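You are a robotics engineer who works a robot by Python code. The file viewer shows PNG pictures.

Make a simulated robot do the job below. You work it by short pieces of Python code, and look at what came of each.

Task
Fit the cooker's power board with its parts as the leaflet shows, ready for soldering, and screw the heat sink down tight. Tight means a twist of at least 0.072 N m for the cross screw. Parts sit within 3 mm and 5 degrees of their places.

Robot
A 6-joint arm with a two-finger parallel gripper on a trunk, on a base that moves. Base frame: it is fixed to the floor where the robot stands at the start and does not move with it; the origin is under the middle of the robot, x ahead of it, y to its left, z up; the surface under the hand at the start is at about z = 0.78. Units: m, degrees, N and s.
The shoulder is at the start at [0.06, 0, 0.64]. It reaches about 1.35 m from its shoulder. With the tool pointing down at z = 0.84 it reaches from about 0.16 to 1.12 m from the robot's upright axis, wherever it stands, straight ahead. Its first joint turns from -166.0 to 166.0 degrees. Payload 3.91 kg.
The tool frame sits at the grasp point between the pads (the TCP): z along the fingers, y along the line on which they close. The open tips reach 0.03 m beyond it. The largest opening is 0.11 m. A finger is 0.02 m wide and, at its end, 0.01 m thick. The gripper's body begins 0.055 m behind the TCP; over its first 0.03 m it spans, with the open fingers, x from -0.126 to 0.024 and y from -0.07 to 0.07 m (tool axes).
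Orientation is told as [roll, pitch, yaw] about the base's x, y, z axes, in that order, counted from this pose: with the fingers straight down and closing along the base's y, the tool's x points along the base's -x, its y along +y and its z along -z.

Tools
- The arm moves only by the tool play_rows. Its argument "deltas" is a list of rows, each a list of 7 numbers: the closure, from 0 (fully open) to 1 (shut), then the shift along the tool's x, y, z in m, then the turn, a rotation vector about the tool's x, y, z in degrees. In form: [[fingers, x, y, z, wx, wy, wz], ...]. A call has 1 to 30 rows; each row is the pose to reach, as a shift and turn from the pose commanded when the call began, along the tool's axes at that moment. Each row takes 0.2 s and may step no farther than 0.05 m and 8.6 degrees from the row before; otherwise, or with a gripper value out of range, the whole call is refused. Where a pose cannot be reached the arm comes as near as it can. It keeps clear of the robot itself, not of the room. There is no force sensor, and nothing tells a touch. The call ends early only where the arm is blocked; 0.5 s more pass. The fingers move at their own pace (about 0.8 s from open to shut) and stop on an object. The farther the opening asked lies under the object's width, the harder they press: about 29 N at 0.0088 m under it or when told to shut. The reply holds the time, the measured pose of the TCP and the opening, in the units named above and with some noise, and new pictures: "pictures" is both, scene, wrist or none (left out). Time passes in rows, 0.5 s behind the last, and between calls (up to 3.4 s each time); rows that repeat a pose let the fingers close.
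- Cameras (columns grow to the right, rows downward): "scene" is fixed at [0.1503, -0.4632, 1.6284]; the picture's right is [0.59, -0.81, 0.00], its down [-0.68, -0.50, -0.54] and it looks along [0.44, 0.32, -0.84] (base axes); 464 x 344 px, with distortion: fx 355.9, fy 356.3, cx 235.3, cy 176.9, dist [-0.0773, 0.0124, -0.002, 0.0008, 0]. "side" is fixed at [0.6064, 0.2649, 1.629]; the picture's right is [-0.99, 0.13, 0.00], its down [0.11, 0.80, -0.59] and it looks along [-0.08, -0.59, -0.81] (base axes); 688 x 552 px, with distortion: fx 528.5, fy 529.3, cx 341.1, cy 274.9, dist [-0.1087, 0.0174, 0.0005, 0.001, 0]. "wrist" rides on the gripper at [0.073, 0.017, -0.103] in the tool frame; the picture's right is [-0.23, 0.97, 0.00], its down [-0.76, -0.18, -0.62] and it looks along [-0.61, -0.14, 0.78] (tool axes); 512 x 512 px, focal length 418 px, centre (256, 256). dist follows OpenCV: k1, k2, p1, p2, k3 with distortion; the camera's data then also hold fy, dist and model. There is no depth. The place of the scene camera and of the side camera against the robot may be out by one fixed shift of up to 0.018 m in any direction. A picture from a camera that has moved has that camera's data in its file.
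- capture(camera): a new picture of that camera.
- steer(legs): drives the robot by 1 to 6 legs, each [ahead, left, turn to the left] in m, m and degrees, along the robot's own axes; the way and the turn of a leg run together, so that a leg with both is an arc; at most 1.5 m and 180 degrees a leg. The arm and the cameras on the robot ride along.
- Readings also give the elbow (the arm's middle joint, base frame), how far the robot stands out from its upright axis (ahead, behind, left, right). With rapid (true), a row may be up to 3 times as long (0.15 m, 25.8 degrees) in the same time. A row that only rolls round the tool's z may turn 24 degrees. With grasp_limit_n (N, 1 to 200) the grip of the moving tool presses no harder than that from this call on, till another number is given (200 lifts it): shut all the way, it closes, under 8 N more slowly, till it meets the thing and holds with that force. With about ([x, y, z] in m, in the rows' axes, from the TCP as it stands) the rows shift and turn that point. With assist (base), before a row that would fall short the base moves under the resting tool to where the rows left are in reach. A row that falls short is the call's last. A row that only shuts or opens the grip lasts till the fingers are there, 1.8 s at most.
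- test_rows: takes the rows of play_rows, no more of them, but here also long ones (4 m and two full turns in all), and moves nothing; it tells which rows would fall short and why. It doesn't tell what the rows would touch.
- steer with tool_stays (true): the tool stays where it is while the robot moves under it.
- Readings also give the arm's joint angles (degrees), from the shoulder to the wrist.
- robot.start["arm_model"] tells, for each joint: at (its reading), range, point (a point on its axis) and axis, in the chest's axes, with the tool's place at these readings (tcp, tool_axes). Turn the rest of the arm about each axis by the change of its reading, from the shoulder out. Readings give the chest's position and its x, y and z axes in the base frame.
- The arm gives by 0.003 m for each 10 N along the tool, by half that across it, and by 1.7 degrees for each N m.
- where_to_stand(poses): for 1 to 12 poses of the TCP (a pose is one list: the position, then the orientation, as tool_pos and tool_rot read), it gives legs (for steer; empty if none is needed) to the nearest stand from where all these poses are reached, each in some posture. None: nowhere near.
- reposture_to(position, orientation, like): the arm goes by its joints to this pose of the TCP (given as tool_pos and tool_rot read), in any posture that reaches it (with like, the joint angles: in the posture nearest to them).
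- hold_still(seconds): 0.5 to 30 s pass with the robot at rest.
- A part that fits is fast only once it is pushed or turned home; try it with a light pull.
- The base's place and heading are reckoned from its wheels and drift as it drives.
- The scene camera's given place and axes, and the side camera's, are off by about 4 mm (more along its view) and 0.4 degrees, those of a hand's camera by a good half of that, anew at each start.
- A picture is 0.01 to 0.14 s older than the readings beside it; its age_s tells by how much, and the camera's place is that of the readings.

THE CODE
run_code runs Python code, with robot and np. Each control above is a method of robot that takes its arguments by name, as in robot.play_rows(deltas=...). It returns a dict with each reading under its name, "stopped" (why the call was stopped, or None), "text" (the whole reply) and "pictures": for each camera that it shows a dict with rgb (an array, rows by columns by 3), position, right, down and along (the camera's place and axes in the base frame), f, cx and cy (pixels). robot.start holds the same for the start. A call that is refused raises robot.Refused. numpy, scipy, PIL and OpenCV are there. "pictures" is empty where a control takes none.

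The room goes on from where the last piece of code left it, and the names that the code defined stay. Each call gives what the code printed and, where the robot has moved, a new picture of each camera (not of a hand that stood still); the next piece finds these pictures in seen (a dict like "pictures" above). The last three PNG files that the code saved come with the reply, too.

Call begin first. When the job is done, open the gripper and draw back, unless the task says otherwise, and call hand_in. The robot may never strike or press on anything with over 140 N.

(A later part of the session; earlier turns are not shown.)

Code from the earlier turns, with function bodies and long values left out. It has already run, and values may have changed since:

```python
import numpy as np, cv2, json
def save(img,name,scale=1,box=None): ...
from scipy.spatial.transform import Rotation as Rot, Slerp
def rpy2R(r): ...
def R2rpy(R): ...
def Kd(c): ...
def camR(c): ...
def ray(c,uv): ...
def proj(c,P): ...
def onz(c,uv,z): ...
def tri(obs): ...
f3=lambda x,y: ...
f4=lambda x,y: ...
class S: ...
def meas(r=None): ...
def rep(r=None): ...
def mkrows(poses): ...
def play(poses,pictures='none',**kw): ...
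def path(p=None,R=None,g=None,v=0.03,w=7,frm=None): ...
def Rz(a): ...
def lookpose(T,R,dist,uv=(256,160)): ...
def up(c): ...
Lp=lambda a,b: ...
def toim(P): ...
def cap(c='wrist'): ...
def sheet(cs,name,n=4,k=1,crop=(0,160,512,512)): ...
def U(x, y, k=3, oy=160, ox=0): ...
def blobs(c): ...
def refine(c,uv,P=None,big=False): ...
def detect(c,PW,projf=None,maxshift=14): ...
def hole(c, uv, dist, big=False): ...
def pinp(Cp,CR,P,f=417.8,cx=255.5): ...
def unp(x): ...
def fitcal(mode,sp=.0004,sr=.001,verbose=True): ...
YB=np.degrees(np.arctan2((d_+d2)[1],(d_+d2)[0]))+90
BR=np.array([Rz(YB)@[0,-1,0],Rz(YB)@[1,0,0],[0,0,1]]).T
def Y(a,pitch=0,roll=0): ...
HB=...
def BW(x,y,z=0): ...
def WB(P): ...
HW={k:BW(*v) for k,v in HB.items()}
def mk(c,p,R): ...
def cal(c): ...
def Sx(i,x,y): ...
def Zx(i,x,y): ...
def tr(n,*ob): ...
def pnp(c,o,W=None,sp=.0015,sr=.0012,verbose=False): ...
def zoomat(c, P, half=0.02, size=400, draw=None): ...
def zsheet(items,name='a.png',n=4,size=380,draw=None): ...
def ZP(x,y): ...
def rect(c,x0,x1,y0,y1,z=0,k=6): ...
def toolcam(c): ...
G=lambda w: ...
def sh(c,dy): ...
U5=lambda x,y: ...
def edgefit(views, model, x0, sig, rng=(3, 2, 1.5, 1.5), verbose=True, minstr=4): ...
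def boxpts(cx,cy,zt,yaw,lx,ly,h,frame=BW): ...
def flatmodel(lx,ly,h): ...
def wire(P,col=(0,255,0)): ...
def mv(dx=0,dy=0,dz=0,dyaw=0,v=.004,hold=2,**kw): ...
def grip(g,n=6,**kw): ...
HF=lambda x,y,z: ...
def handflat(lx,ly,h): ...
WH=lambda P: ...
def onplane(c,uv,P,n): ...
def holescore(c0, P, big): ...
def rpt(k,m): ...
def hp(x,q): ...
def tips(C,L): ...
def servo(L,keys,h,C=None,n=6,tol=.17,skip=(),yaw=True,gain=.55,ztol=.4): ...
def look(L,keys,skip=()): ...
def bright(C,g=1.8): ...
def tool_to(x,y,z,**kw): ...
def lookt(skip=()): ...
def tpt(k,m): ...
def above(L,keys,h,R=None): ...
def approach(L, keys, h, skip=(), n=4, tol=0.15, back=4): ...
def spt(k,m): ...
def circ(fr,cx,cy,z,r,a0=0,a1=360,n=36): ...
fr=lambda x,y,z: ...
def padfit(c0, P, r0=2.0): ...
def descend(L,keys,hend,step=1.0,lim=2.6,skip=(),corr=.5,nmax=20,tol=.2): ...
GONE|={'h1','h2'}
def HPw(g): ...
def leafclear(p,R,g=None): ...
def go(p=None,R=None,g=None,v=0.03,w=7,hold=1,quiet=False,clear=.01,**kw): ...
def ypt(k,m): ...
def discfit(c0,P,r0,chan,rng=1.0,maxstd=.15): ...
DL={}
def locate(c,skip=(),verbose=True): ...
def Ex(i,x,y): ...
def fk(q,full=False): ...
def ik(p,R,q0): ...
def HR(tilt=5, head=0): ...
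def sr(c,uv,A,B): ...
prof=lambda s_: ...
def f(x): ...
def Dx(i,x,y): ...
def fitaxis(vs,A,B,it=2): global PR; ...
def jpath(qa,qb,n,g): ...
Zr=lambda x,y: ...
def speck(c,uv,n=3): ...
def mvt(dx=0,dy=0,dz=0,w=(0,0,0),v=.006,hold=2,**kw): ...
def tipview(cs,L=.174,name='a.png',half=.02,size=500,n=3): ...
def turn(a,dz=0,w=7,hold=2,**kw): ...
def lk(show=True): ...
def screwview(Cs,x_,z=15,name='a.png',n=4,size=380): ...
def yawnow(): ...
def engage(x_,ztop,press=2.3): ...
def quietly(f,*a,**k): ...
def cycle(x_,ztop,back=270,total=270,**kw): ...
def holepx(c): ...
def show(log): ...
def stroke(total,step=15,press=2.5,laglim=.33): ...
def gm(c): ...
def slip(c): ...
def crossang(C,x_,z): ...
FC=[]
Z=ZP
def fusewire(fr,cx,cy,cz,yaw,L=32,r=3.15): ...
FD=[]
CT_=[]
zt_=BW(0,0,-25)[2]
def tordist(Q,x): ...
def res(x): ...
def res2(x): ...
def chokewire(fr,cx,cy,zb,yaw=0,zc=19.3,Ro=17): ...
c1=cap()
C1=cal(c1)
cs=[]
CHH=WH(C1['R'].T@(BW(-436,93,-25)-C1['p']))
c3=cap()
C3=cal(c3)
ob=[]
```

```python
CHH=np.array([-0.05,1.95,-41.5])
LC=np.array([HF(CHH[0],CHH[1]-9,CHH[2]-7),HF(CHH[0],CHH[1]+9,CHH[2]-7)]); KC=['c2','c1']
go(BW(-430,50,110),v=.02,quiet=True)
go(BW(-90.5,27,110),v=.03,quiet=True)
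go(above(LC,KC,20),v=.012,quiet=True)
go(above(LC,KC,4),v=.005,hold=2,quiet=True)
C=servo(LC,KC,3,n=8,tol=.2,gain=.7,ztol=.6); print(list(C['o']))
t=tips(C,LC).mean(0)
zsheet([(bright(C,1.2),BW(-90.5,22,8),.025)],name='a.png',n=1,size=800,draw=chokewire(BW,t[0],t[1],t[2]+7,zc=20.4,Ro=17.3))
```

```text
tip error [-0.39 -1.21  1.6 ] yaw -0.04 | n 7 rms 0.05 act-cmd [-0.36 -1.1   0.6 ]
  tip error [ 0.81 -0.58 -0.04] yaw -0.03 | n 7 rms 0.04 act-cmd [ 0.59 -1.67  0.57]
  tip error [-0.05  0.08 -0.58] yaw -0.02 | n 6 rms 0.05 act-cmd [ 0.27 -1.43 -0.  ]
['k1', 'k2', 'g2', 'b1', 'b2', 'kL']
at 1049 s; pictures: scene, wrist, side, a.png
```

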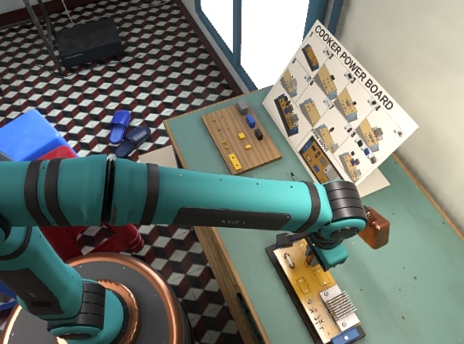

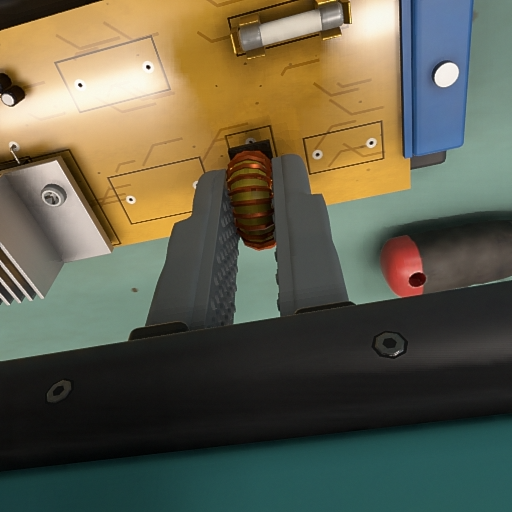

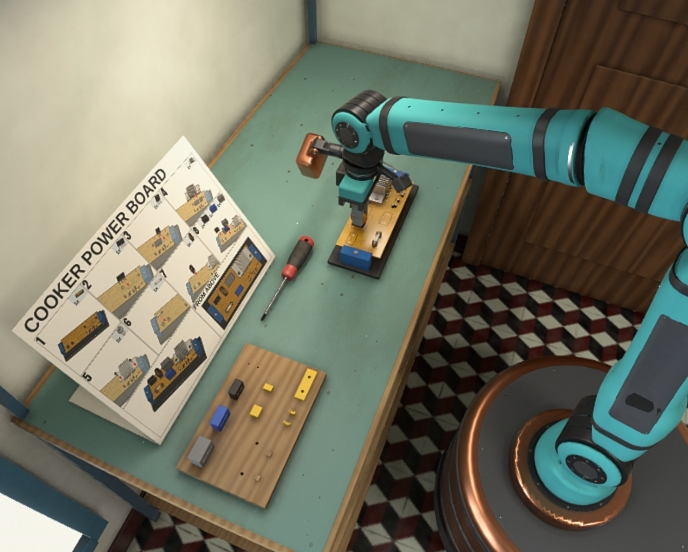

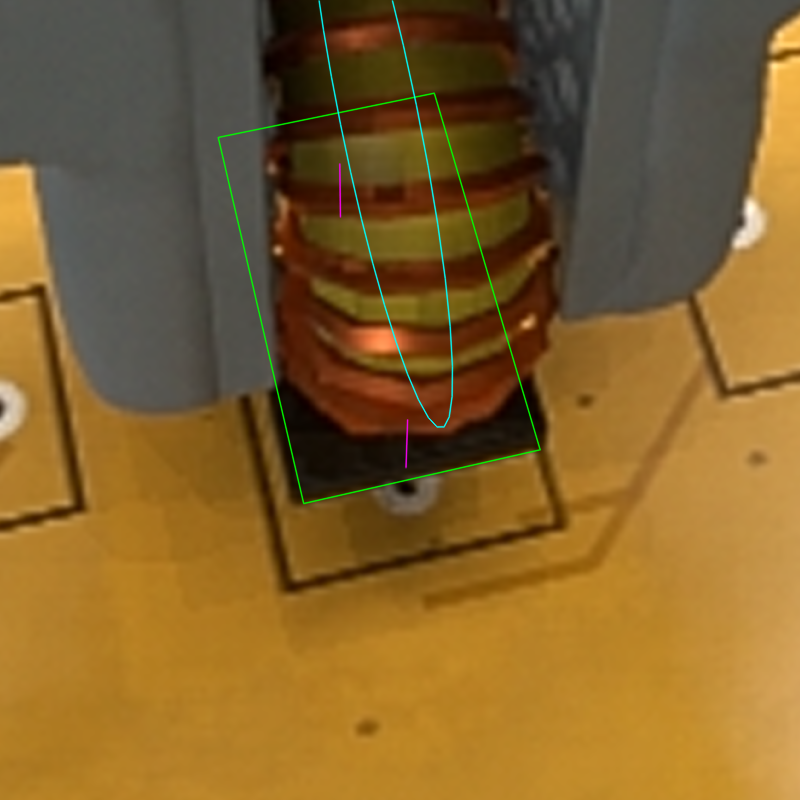

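```python
GONE|={'c1','c2'}
C=servo(LC,KC,1.4,n=6,tol=.2,gain=.7,ztol=.5)
Cs=descend(LC,KC,-3.5,step=.8,lim=1.9)
```

```text
tip error [-0.05  0.08  1.02] yaw -0.02 | n 6 rms 0.05 act-cmd [ 0.27 -1.43 -0.  ]
  tip error [-0.04  0.41  0.42] yaw -0.03 | n 7 rms 0.04 act-cmd [ 0.23 -1.04  0.42]
  tip error [-0.05  0.44  0.35] yaw -0.03 | n 7 rms 0.04 act-cmd [ 0.19 -0.73  0.64]
  tip error [-0.07  0.44  0.36] yaw -0.03 | n 7 rms 0.04 act-cmd [ 0.14 -0.43  0.89]
  tip error [-0.05 -0.42 -0.06] yaw -0.07 | n 6 rms 0.05 act-cmd [ 0.1  -0.96  0.73]
  tip error [-0.04 -0.48 -0.08] yaw -0.09 | n 6 rms 0.04 act-cmd [ 0.08 -1.32  0.67]
  tip error [-0.06 -0.43 -0.26] yaw -0.08 | n 6 rms 0.06 act-cmd [-0.01 -1.53  0.44]
  tips at [-0.17  0.02  0.84] | n 6 rms 0.05 act-cmd [-0.23 -1.05  0.93] w 0.0144
  tips at [-0.14  0.02  0.86] | n 6 rms 0.08 act-cmd [-0.13 -1.1   1.75] w 0.0144
  tips at [-0.14  0.    0.82] | n 6 rms 0.06 act-cmd [-0.13 -1.11  2.51] w 0.0144
at 1055 s; pictures: scene, wrist, side
```

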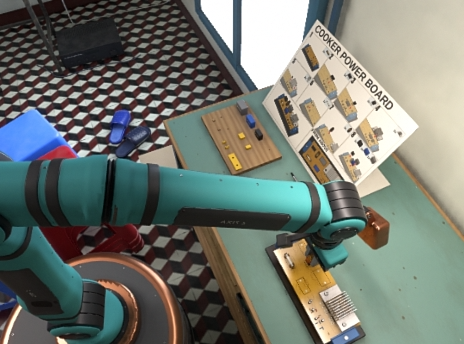

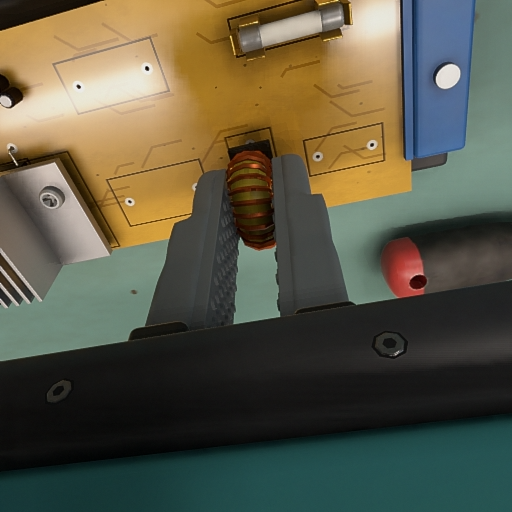

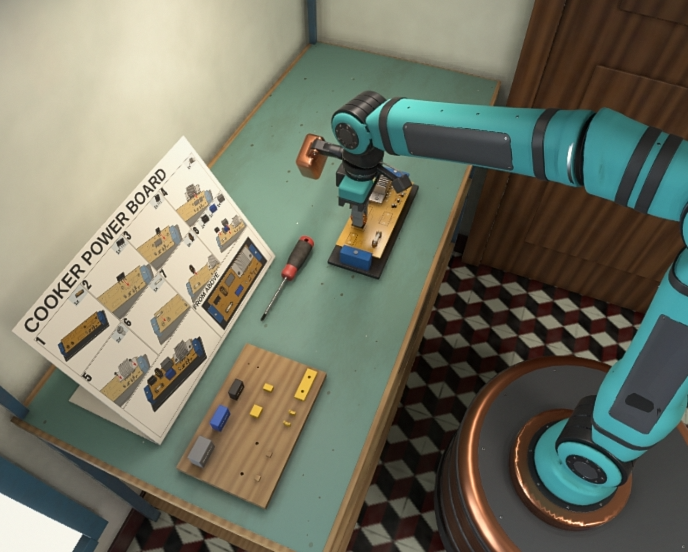

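```python
Ck=Cs[-1]
mv(0,0,3.2,quiet=True); C=look(LC,KC)
zsheet([(bright(C_,1.8),BW(-90.5,20,0),.009) for C_ in (Ck,C)]+[(bright(toolcam(c3),1.5),LC[0],.009)],name='a.png',n=3,size=520,draw=[(circ(BW,-90.5,20,0,.8),(0,255,0))])
print(Ck['o'].keys(), np.round(Rot.from_matrix(BR.T@Ck['R']@Ck['raw']['cR'].T@BR).as_rotvec(degrees=True),2), WB(Ck['p']))
```

```text
tips at [-0.13  0.35  2.02] | n 7 rms 0.04 act-cmd [-0.07 -0.82  0.51] w 0.0144
dict_keys(['k1', 'k2', 'g2', 'b1', 'b2', 'kL']) [-0.2  -0.08 -0.05] [-90.6534  27.2265  49.3222]
at 1056 s; pictures: scene, wrist, side, a.png
```

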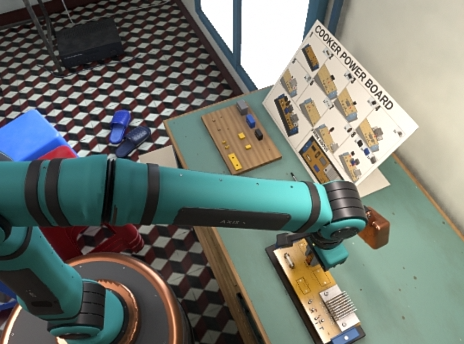

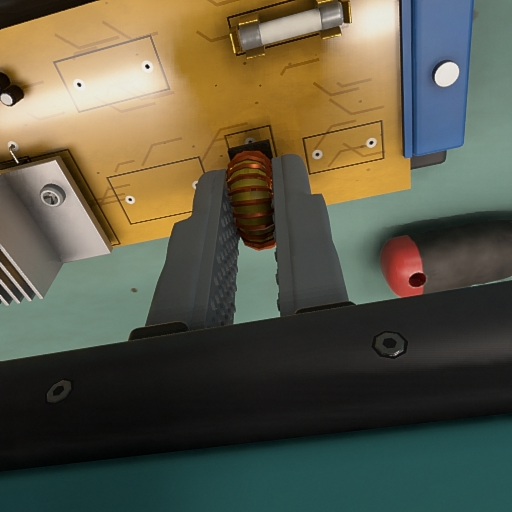

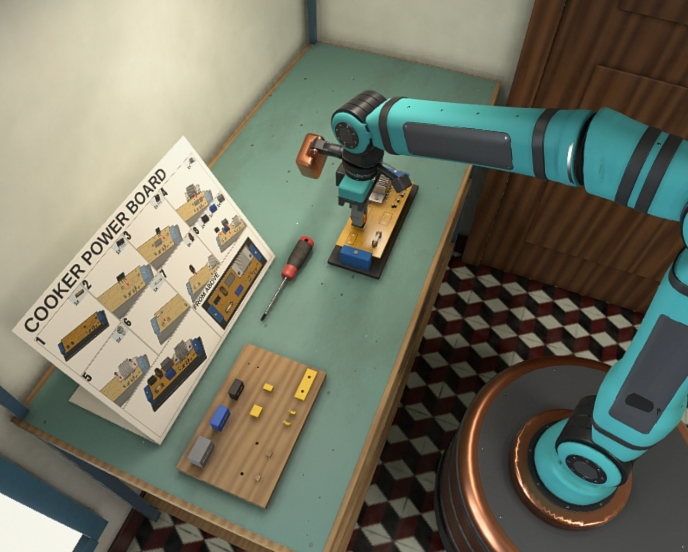

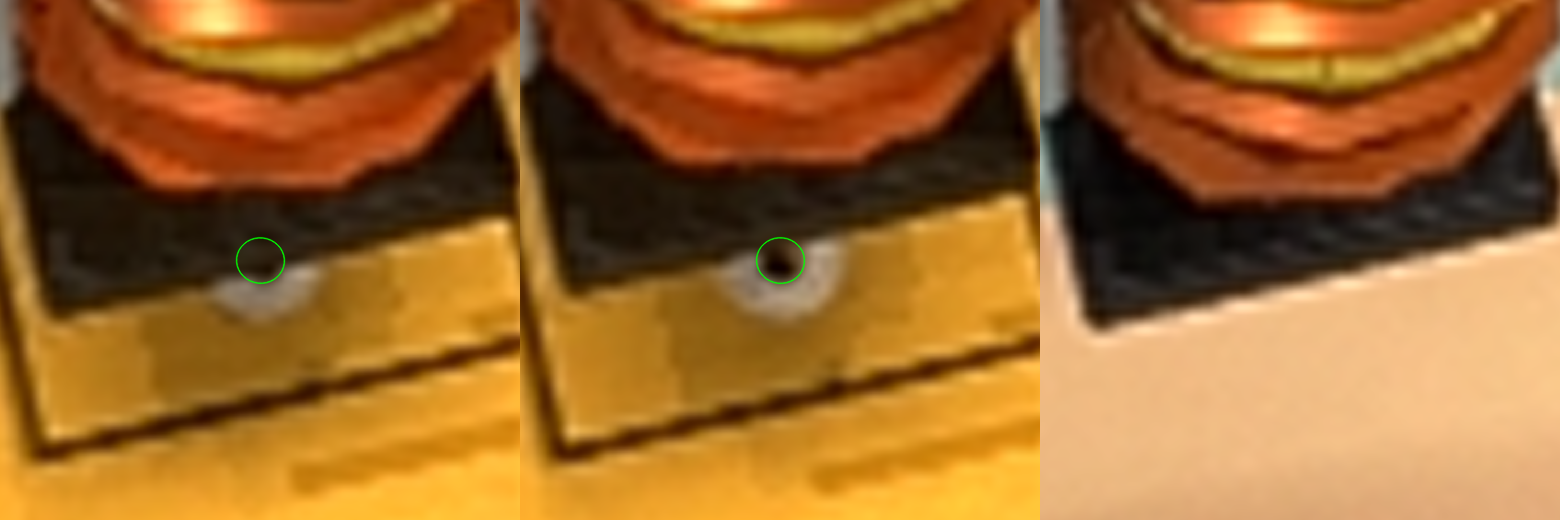

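```python
CHH=np.array([-0.08,2.3,-42.35])
LC=np.array([HF(CHH[0],CHH[1]-9,CHH[2]-7),HF(CHH[0],CHH[1]+9,CHH[2]-7)])
C=servo(LC,KC,1.0,n=10,tol=.15,gain=.7,ztol=.6)
t=(tips(C,LC).mean(0)-[-90.5,29,0]); print(t)
if np.abs(t[:2]).max()<.2: Cs=descend(LC,KC,-3.5,step=.7,lim=1.9)
```

```text
tip error [-0.16  0.7   0.17] yaw -0.04 | n 7 rms 0.04 act-cmd [-0.06 -0.83  0.51]
  tip error [-0.16  0.67  0.32] yaw -0.04 | n 6 rms 0.05 act-cmd [-0.17 -0.37  0.78]
  tip error [-0.19  0.07 -0.03] yaw -0.04 | n 6 rms 0.05 act-cmd [-0.37 -0.56  0.65]
  tip error [-0.21  0.04 -0.05] yaw -0.06 | n 6 rms 0.04 act-cmd [-0.57 -0.49  0.61]
  tip error [-0.21  0.04 -0.05] yaw -0.06 | n 6 rms 0.04 act-cmd [-0.72 -0.46  0.57]
  tip error [-0.22  0.03 -0.03] yaw -0.06 | n 6 rms 0.05 act-cmd [-0.88 -0.44  0.56]
  tip error [-0.15 -0.08 -0.33] yaw -0.07 | n 6 rms 0.05 act-cmd [-0.78 -0.52  0.24]
[-0.1464 -0.0812  0.6726]
  tips at [-0.15  0.06  0.39] | n 6 rms 0.04 act-cmd [-0.79 -0.38  0.65] w 0.0144
  tips at [-0.13  0.02  0.19] | n 6 rms 0.04 act-cmd [-0.7  -0.46  1.16] w 0.0144
  tips at [-0.16  0.12 -0.58] | n 6 rms 0.03 act-cmd [-0.81 -0.32  1.09] w 0.0144
  tips at [-0.14  0.11 -0.91] | n 6 rms 0.05 act-cmd [-0.72 -0.38  1.45] w 0.0144
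  tips at [-0.16  0.09 -0.99] | n 6 rms 0.03 act-cmd [-0.82 -0.34  2.07] w 0.0144
at 1064 s; pictures: scene, wrist, side
```

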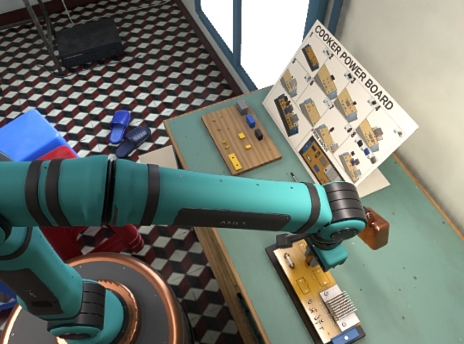

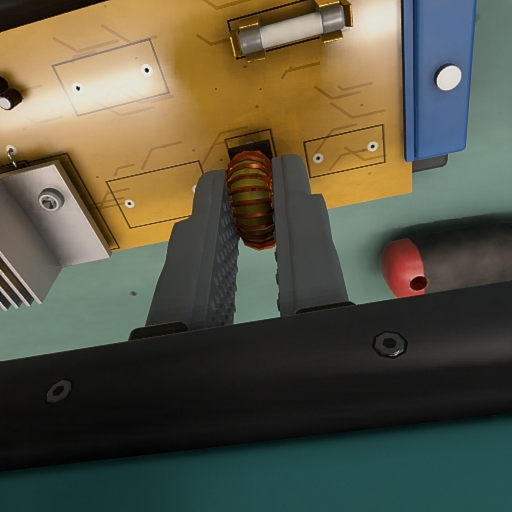

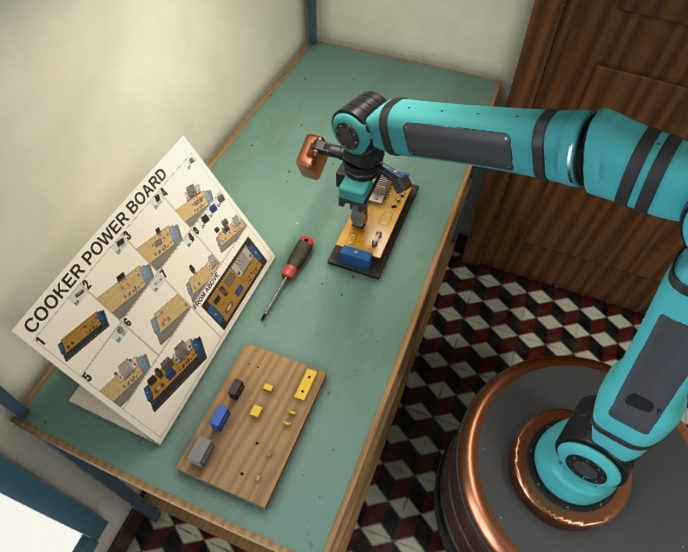

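```python
mv(-.4,-.15,0,quiet=True)
Cs=descend(LC,KC,-7.5,step=.8,lim=3.6,tol=.4)
zsheet([(bright(toolcam(c),1.6),HF(CHH[0],CHH[1],CHH[2]+12),.028) for c in [c3,Cs[-1]['raw']]],name='a.png',n=2,size=600,draw=chokewire(HF,*CHH,zc=20.4,Ro=17.3))
```

```text
tips at [-0.16  0.04 -1.9 ] | n 6 rms 0.05 act-cmd [-0.47 -0.19  1.97] w 0.0144
  tips at [-0.15  0.01 -2.36] | n 6 rms 0.05 act-cmd [-0.47 -0.27  2.31] w 0.0144
  tips at [-0.17  0.02 -2.66] | n 7 rms 0.04 act-cmd [-0.48 -0.26  2.81] w 0.0144
  tips at [-0.16  0.   -4.39] | n 6 rms 0.05 act-cmd [-0.47 -0.23  1.88] w 0.0144
  tips at [-0.15  0.05 -5.15] | n 6 rms 0.05 act-cmd [-0.47 -0.23  1.92] w 0.0144
  tips at [-0.16 -0.07 -6.17] | n 6 rms 0.04 act-cmd [-0.56 -0.48  1.7 ] w 0.0144
  tips at [-0.14 -0.08 -6.19] | n 6 rms 0.06 act-cmd [-0.38 -0.6   2.46] w 0.0144
  tips at [-0.14 -0.06 -6.25] | n 6 rms 0.04 act-cmd [-0.37 -0.57  3.21] w 0.0144
  tips at [-0.13 -0.08 -6.2 ] | n 6 rms 0.05 act-cmd [-0.42 -0.61  4.05] w 0.0144
at 1071 s; pictures: scene, wrist, side, a.png
```

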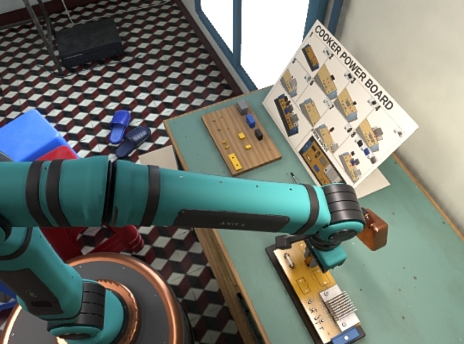

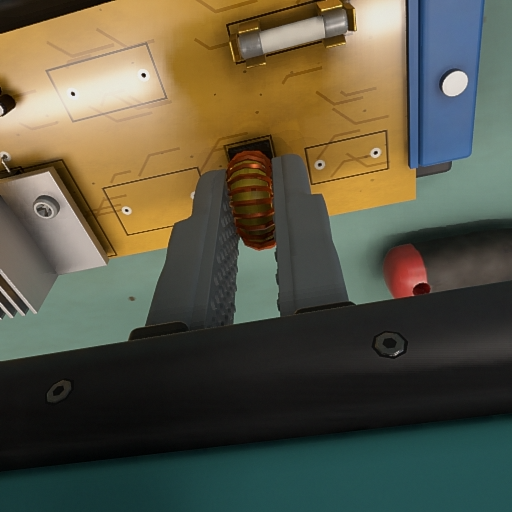

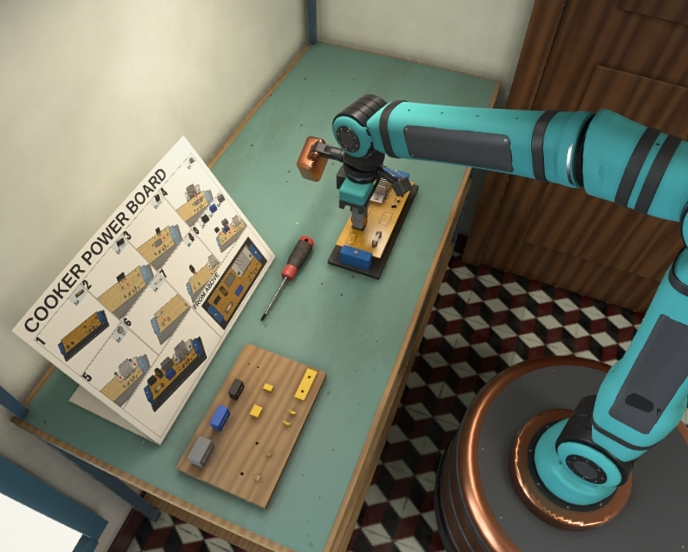

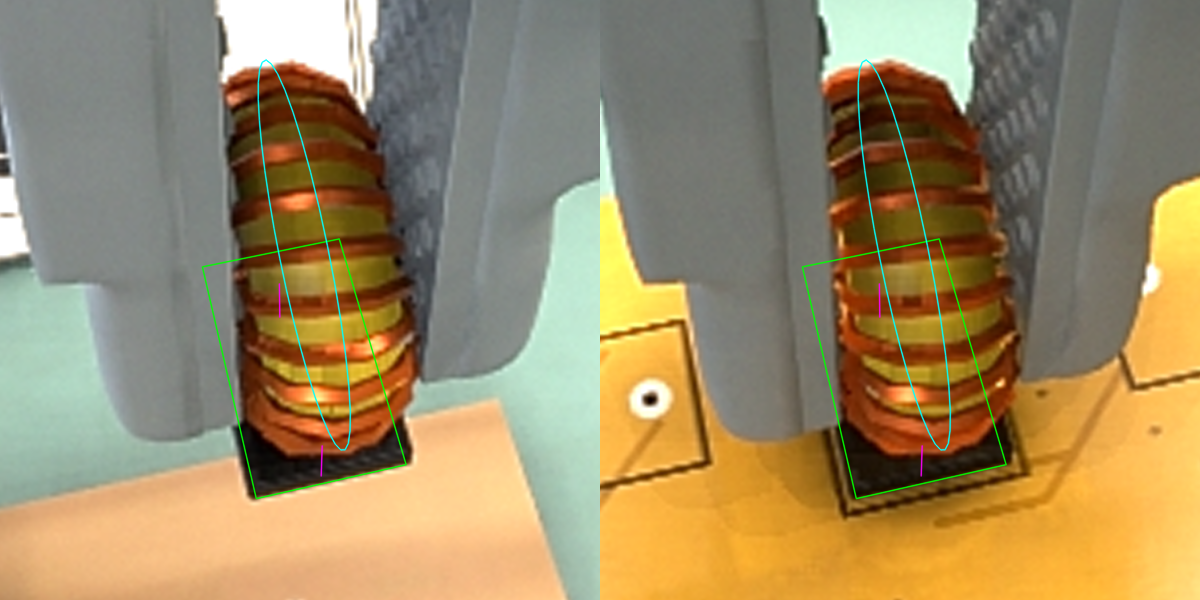

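```python
Cs=descend(LC,KC,-7.6,step=.9,lim=6.0,tol=.6,nmax=4)
d=Cs[-1]['d']; mv(d[0]*.7,d[1]*.7,d[2]-.6,quiet=True); C=look(LC,KC)
mv(0,0,1.3,quiet=True); C=look(LC,KC)
mv(0,0,-2.5,quiet=True); C=look(LC,KC)
```

```text
tips at [-0.09 -0.08 -6.31] | n 6 rms 0.04 act-cmd [-0.3  -0.44  4.86] w 0.0144
  tips at [-0.04 -0.04 -6.36] | n 6 rms 0.06 act-cmd [-0.32 -0.46  5.7 ] w 0.0144
  tips at [-0.02  0.02 -6.7 ] | n 6 rms 0.05 act-cmd [-0.23 -0.39  6.27] w 0.0145
  tips at [-0.05  0.01 -6.77] | n 6 rms 0.04 act-cmd [-0.26 -0.08  0.52] w 0.0144
  tips at [-0.07 -0.01 -6.76] | n 6 rms 0.07 act-cmd [-0.33 -0.1  -0.76] w 0.0144
  tips at [-0.05  0.02 -6.76] | n 6 rms 0.05 act-cmd [-0.19 -0.29  1.72] w 0.0144
at 1075 s; pictures: scene, wrist, side
```

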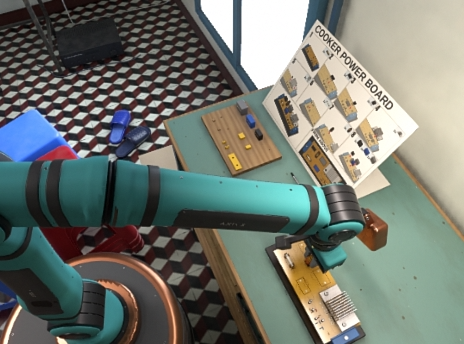

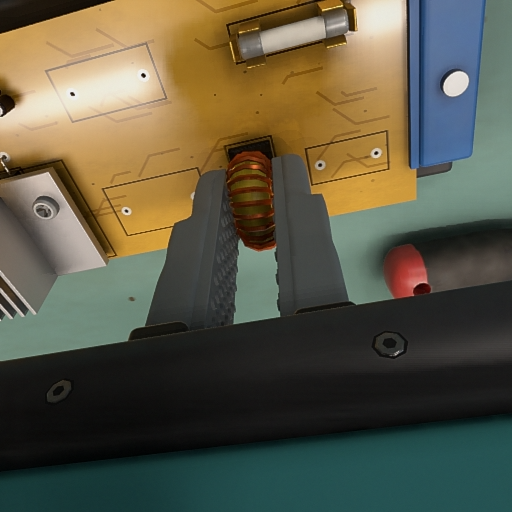

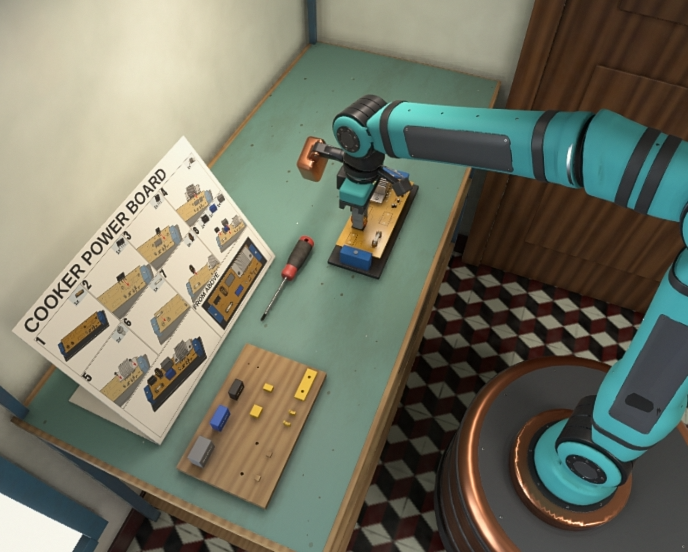

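```python
mv(0,0,1.0,quiet=True)
grip(G(.028),5); mv(0,0,38,v=.006); grip(G(.07),3)
CD=[]
for a in (0,45,90,-45,-90):
    go(BW(-90.5,29,76),Y(YB+a),v=.012,w=6,hold=2,quiet=True)
    CD.append(lookt())
zsheet([(bright(C,1.2),BW(-90.5,29,10),.026) for C in CD],name='a.png',n=3,size=520,draw=[(boxpts(-90.5,29,0,0,15.6,25.7,0)[[0,1,2,3,0]],(0,255,0))])
```

```text
t 1077.0 pos [ 0.4732 -0.4405  0.863 ] rot [0.0, 0.1, -29.2] w 0.0284 err_mm [ 0.4  0.7 -0.1] err_deg [0.  0.1 0. ] stop None
t 1078.9 pos [ 0.4731 -0.4406  0.9009] rot [0.0, 0.1, -29.2] w 0.0284 err_mm [ 0.3  0.6 -0.2] err_deg [0.  0.1 0. ] stop None
t 1080.1 pos [ 0.4731 -0.4401  0.9008] rot [0.0, 0.2, -29.2] w 0.0702 err_mm [ 0.3  1.1 -0.3] err_deg [0.1 0.2 0. ] stop None
  tool [-91.05  27.43  76.41] | n 9 rms 0.05 act-cmd [-0.55 -1.57  0.41] w 0.0702
  tool [-90.92  28.27  76.9 ] | n 4 rms 0.04 act-cmd [-0.42 -0.73  0.9 ] w 0.0702
  tool [-90.99  28.88  76.29] | n 5 rms 0.08 act-cmd [-0.49 -0.12  0.29] w 0.0702
  tool [-91.34  28.73  76.39] | n 10 rms 0.07 act-cmd [-0.84 -0.27  0.39] w 0.0702
  tool [-91.19  27.91  76.65] | n 9 rms 0.08 act-cmd [-0.69 -1.09  0.65] w 0.0702
at 1092 s; pictures: scene, wrist, side, a.png
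```

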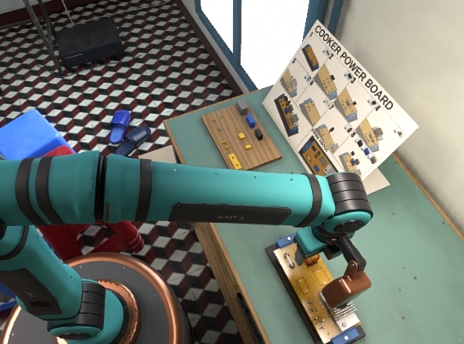

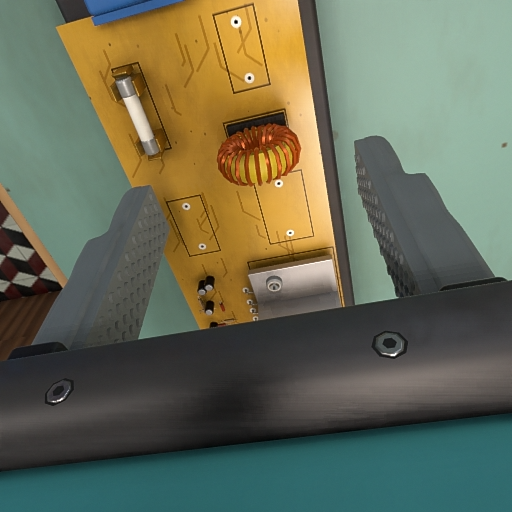

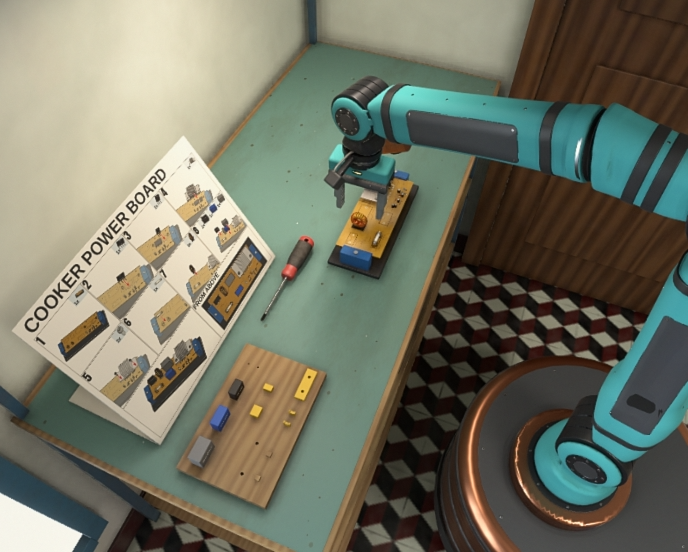

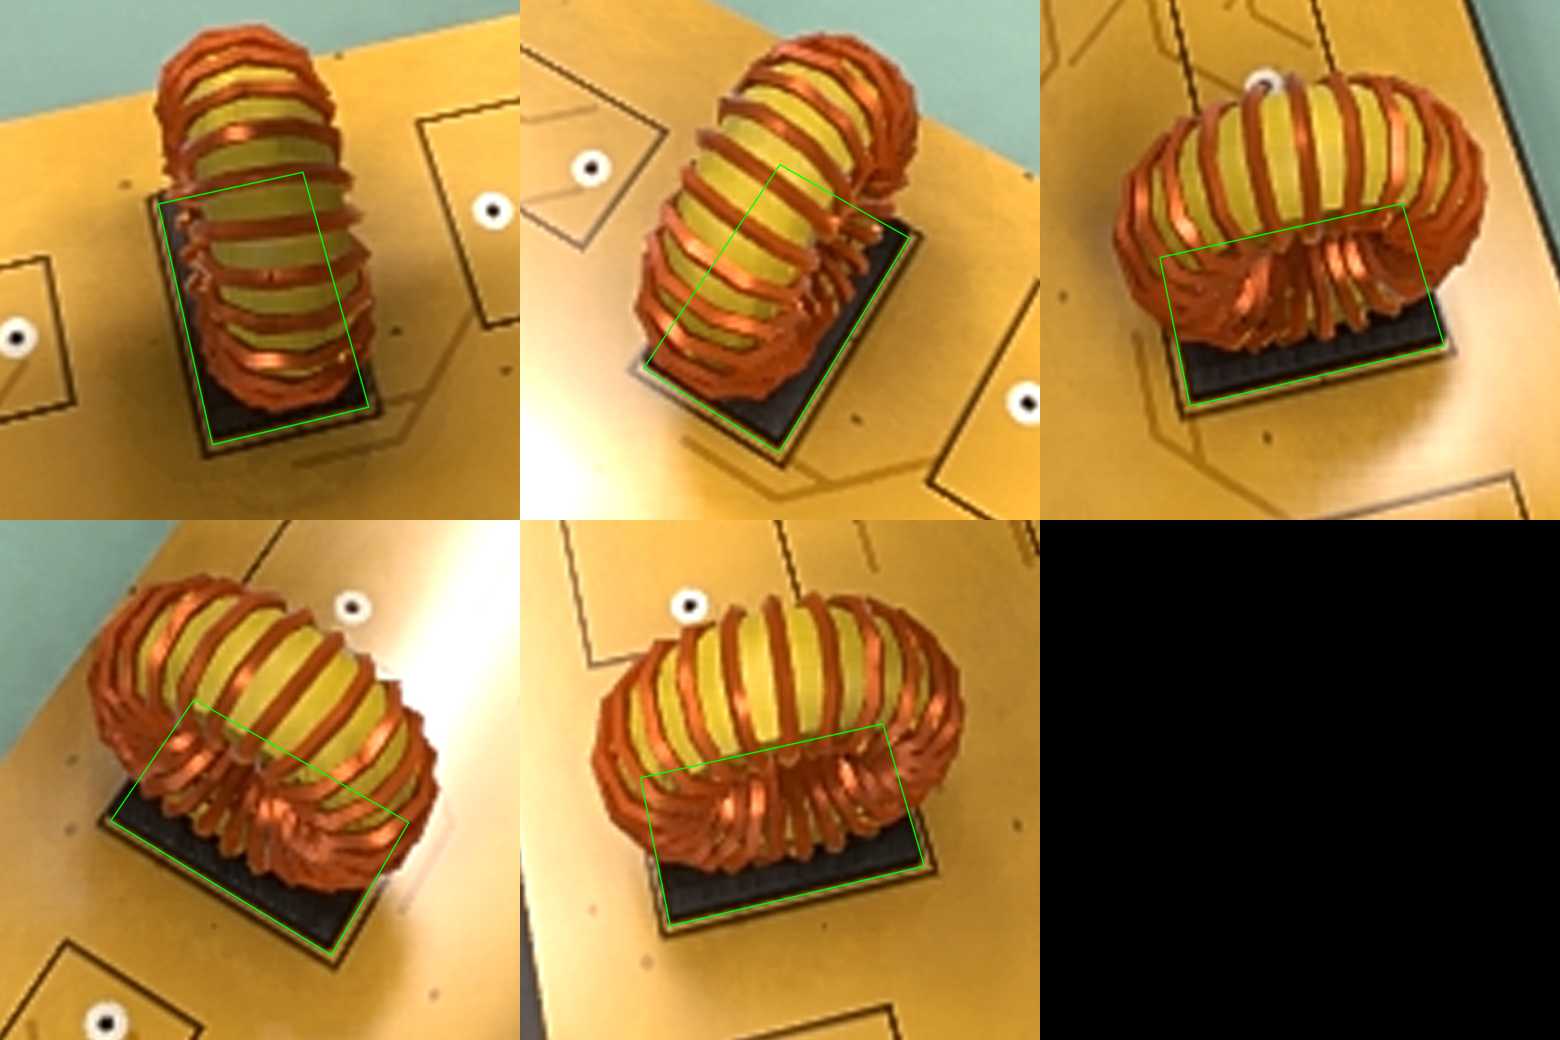

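```python
print({k:np.round(WB(v[0]),1) for k,v in DL.items()})
K_=6; OX0,OX1,OY0,OY1=-150,20,-38,58
def ortho(C):
    im=rect(C,OX0,OX1,OY0,OY1,0,k=K_).astype(np.float32)
    r,g,b=im[...,0],im[...,1],im[...,2]
    sm=cv2.GaussianBlur(im,(0,0),4)
    ok=((sm[...,0]>sm[...,2]*1.35+12)&(sm[...,0]>sm[...,1]*1.05)&(sm[...,0]>70))|(sm.min(2)>170)
    ok=cv2.erode(ok.astype(np.uint8),np.ones((9,9)))>0
    L=np.log(r+g+20); H=cv2.GaussianBlur(L,(0,0),1.0)-cv2.GaussianBlur(L,(0,0),6)
    return H,ok
VW=[C for C in FC+FD+CD if C['n']>=5]
Hs=[ortho(C) for C in VW]
S=np.stack([np.where(ok,H,np.nan) for H,ok in Hs]); cnt=np.isfinite(S).sum(0)
import warnings; warnings.simplefilter('ignore')
REF=np.nan_to_num(np.nanmedian(S,0)); REF[cnt<2]=0
save(np.clip(160+REF*900,0,255).astype(np.uint8),'a.png',scale=1.5)
```

```text
{'kR': array([85.5,  9. ,  7.8]), 'kL': array([-160.5,    9. ,    7.8]), 'e1': array([-13.1, -17.9,   7.4]), 'e2': array([-10.8, -22.7,   7.4]), 'e3': array([  5.8, -23.8,   7.3]), 'e4': array([ 24.2, -27. ,   7.4])}
at 1092 s; pictures: a.png
```

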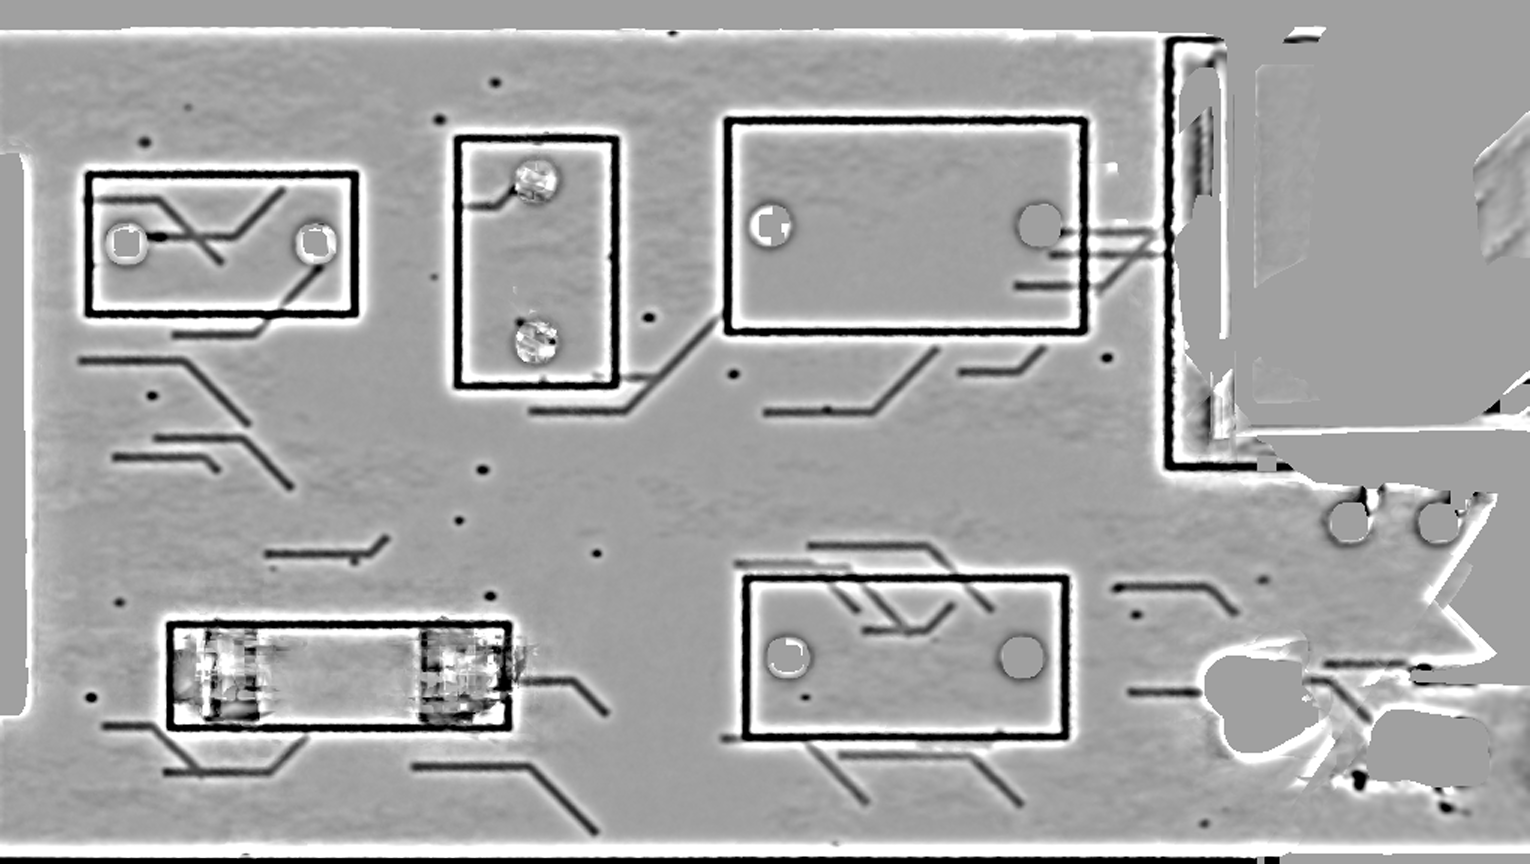

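```python
Xg,Yg=np.meshgrid(OX0+np.arange(REF.shape[1])/K_,OY1-np.arange(REF.shape[0])/K_)
m=(Xg>-143)&(Xg<-21)&(Yg>-32)&(Yg<51)|((Xg>=-21)&(Xg<-11)&(Yg>-11)&(Yg<4))
m&=~((Xg>-133)&(Xg<-88)&(Yg>-25)&(Yg<-8.5))&~((Xg>-102)&(Xg<-79)&(Yg>12)&(Yg<46))
for k in ('k1','k2','g1','g2','b1','b2'): m&=np.hypot(Xg-HB[k][0],Yg-HB[k][1])>5.5
fp=cv2.goodFeaturesToTrack(cv2.GaussianBlur(REF.astype(np.float32),(0,0),1),90,.004,24,mask=m.astype(np.uint8),blockSize=13)[:,0].astype(int)
HP=14; PAT=[(x,y,REF[y-HP:y+HP+1,x-HP:x+HP+1].astype(np.float32)) for x,y in fp]
print(len(PAT))
def marks(C,rng=7,thr=.8):
    H,ok=ortho(C); H=H.astype(np.float32); o={};W={}
    for i,(x,y,T_) in enumerate(PAT):
        a=HP+rng
        if y-a<0 or x-a<0 or y+a+1>H.shape[0] or x+a+1>H.shape[1] or ok[y-HP:y+HP+1,x-HP:x+HP+1].mean()<.97: continue
        r=cv2.matchTemplate(H[y-a:y+a+1,x-a:x+a+1],T_,cv2.TM_CCOEFF_NORMED); j,k=np.unravel_index(r.argmax(),r.shape)
        if r[j,k]<thr or not(0<j<2*rng and 0<k<2*rng): continue
        dx=.5*(r[j,k-1]-r[j,k+1])/(r[j,k-1]-2*r[j,k]+r[j,k+1]); dy=.5*(r[j-1,k]-r[j+1,k])/(r[j-1,k]-2*r[j,k]+r[j+1,k])
        o['m%d'%i]=proj(C,BW(OX0+(x+k-rng+dx)/K_,OY1-(y+j-rng+dy)/K_,0)); W['m%d'%i]=BW(OX0+x/K_,OY1-y/K_,0)
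    return o,W
if 'locate1' not in globals(): locate1=locate
def locate(c,skip=(),verbose=True,own=True):
    c0=quietly(locate1,c,skip,verbose=False) if own else None
    o0=dict(c0['o']) if c0 else {}; W0=dict(HW); W0.update({k:v[0] for k,v in DL.items()})
    if c0 is None or c0['n']<3: c0=cal(c)
    for rng in (12,6):
        o,W=marks(c0,rng); o.update(o0); W.update(W0)
        if len(o)<2: print('too few'); return None
        c0=pnp(c,o,W); o={k:v for k,v in o.items() if np.linalg.norm(proj(c0,W[k])-v)<.6}; c0=pnp(c,o,W)
    c0['o']=o
    if verbose: print(len(o),'rms %.2f'%c0['rms'],np.round(WB(c0['p']),2))
    return c0
Lt=np.array([[0,0,.049]])
for C in [FC[0],FC[2],FC[4],CD[1],CD[2],CD[4],Cs[-1]]:
    A=locate(C['raw'],verbose=False,own=False); B=locate(C['raw'],verbose=False)
    print(C['n'],np.round(tips(C,Lt)[0],2),'| marks only',A['n'],round(A['rms'],2),np.round((tips(A,Lt)-tips(C,Lt))[0],2),'| both',B['n'],np.round((tips(B,Lt)-tips(C,Lt))[0],2))
```

```text
90
5 [-112.61  -17.87    4.12] | marks only 38 0.08 [-0.   -0.02  0.04] | both 40 [-0.   -0.02  0.03]
8 [-112.47  -17.86    3.09] | marks only 54 0.11 [-0.01  0.03  0.  ] | both 59 [-0.01  0.03  0.01]
5 [-113.1   -17.71    3.81] | marks only 63 0.08 [ 0.05  0.04 -0.27] | both 65 [ 0.05  0.04 -0.28]
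4 [-90.87  28.39  27.9 ] | marks only 46 0.08 [ 0.01 -0.01 -0.04] | both 51 [ 0.01 -0.01 -0.03]
5 [-90.99  28.84  27.29] | marks only 50 0.1 [ 0.03  0.04 -0.01] | both 55 [ 0.03  0.03 -0.01]
9 [-91.33  27.86  27.65] | marks only 79 0.09 [-0. -0.  0.] | both 88 [ 0.   -0.    0.01]
6 [-90.44  26.72  -6.35] | marks only 52 0.11 [ 0.    0.02 -0.06] | both 58 [ 0.    0.01 -0.04]
at 1092 s; pictures: none, as the robot has not moved
```

```python
go(BW(-90.5,29,115),v=.02,quiet=True)
go(BW(-470,60,115),Y(YB-90),v=.035,quiet=True)
CV={}
for a,xs in ((-90,(-490,-545,-600)),(0,(-600,-545,-490)),(90,(-600,-545,-490))):
    for x_ in xs:
        go(BW(x_,93 if a else 88,52),Y(YB+a),v=.02,w=6,hold=3,quiet=True)
        CV[(x_,a)]=cal(cap())
zsheet([(bright(CV[(x_,a)],g_),BW(x_,93,-12),.032) for x_,g_ in ((-490,2),(-545,1.5),(-600,1.2)) for a in (-90,0,90)],name='a.png',n=3,size=520)
```

```text
at 1113 s; pictures: scene, wrist, side, a.png
```

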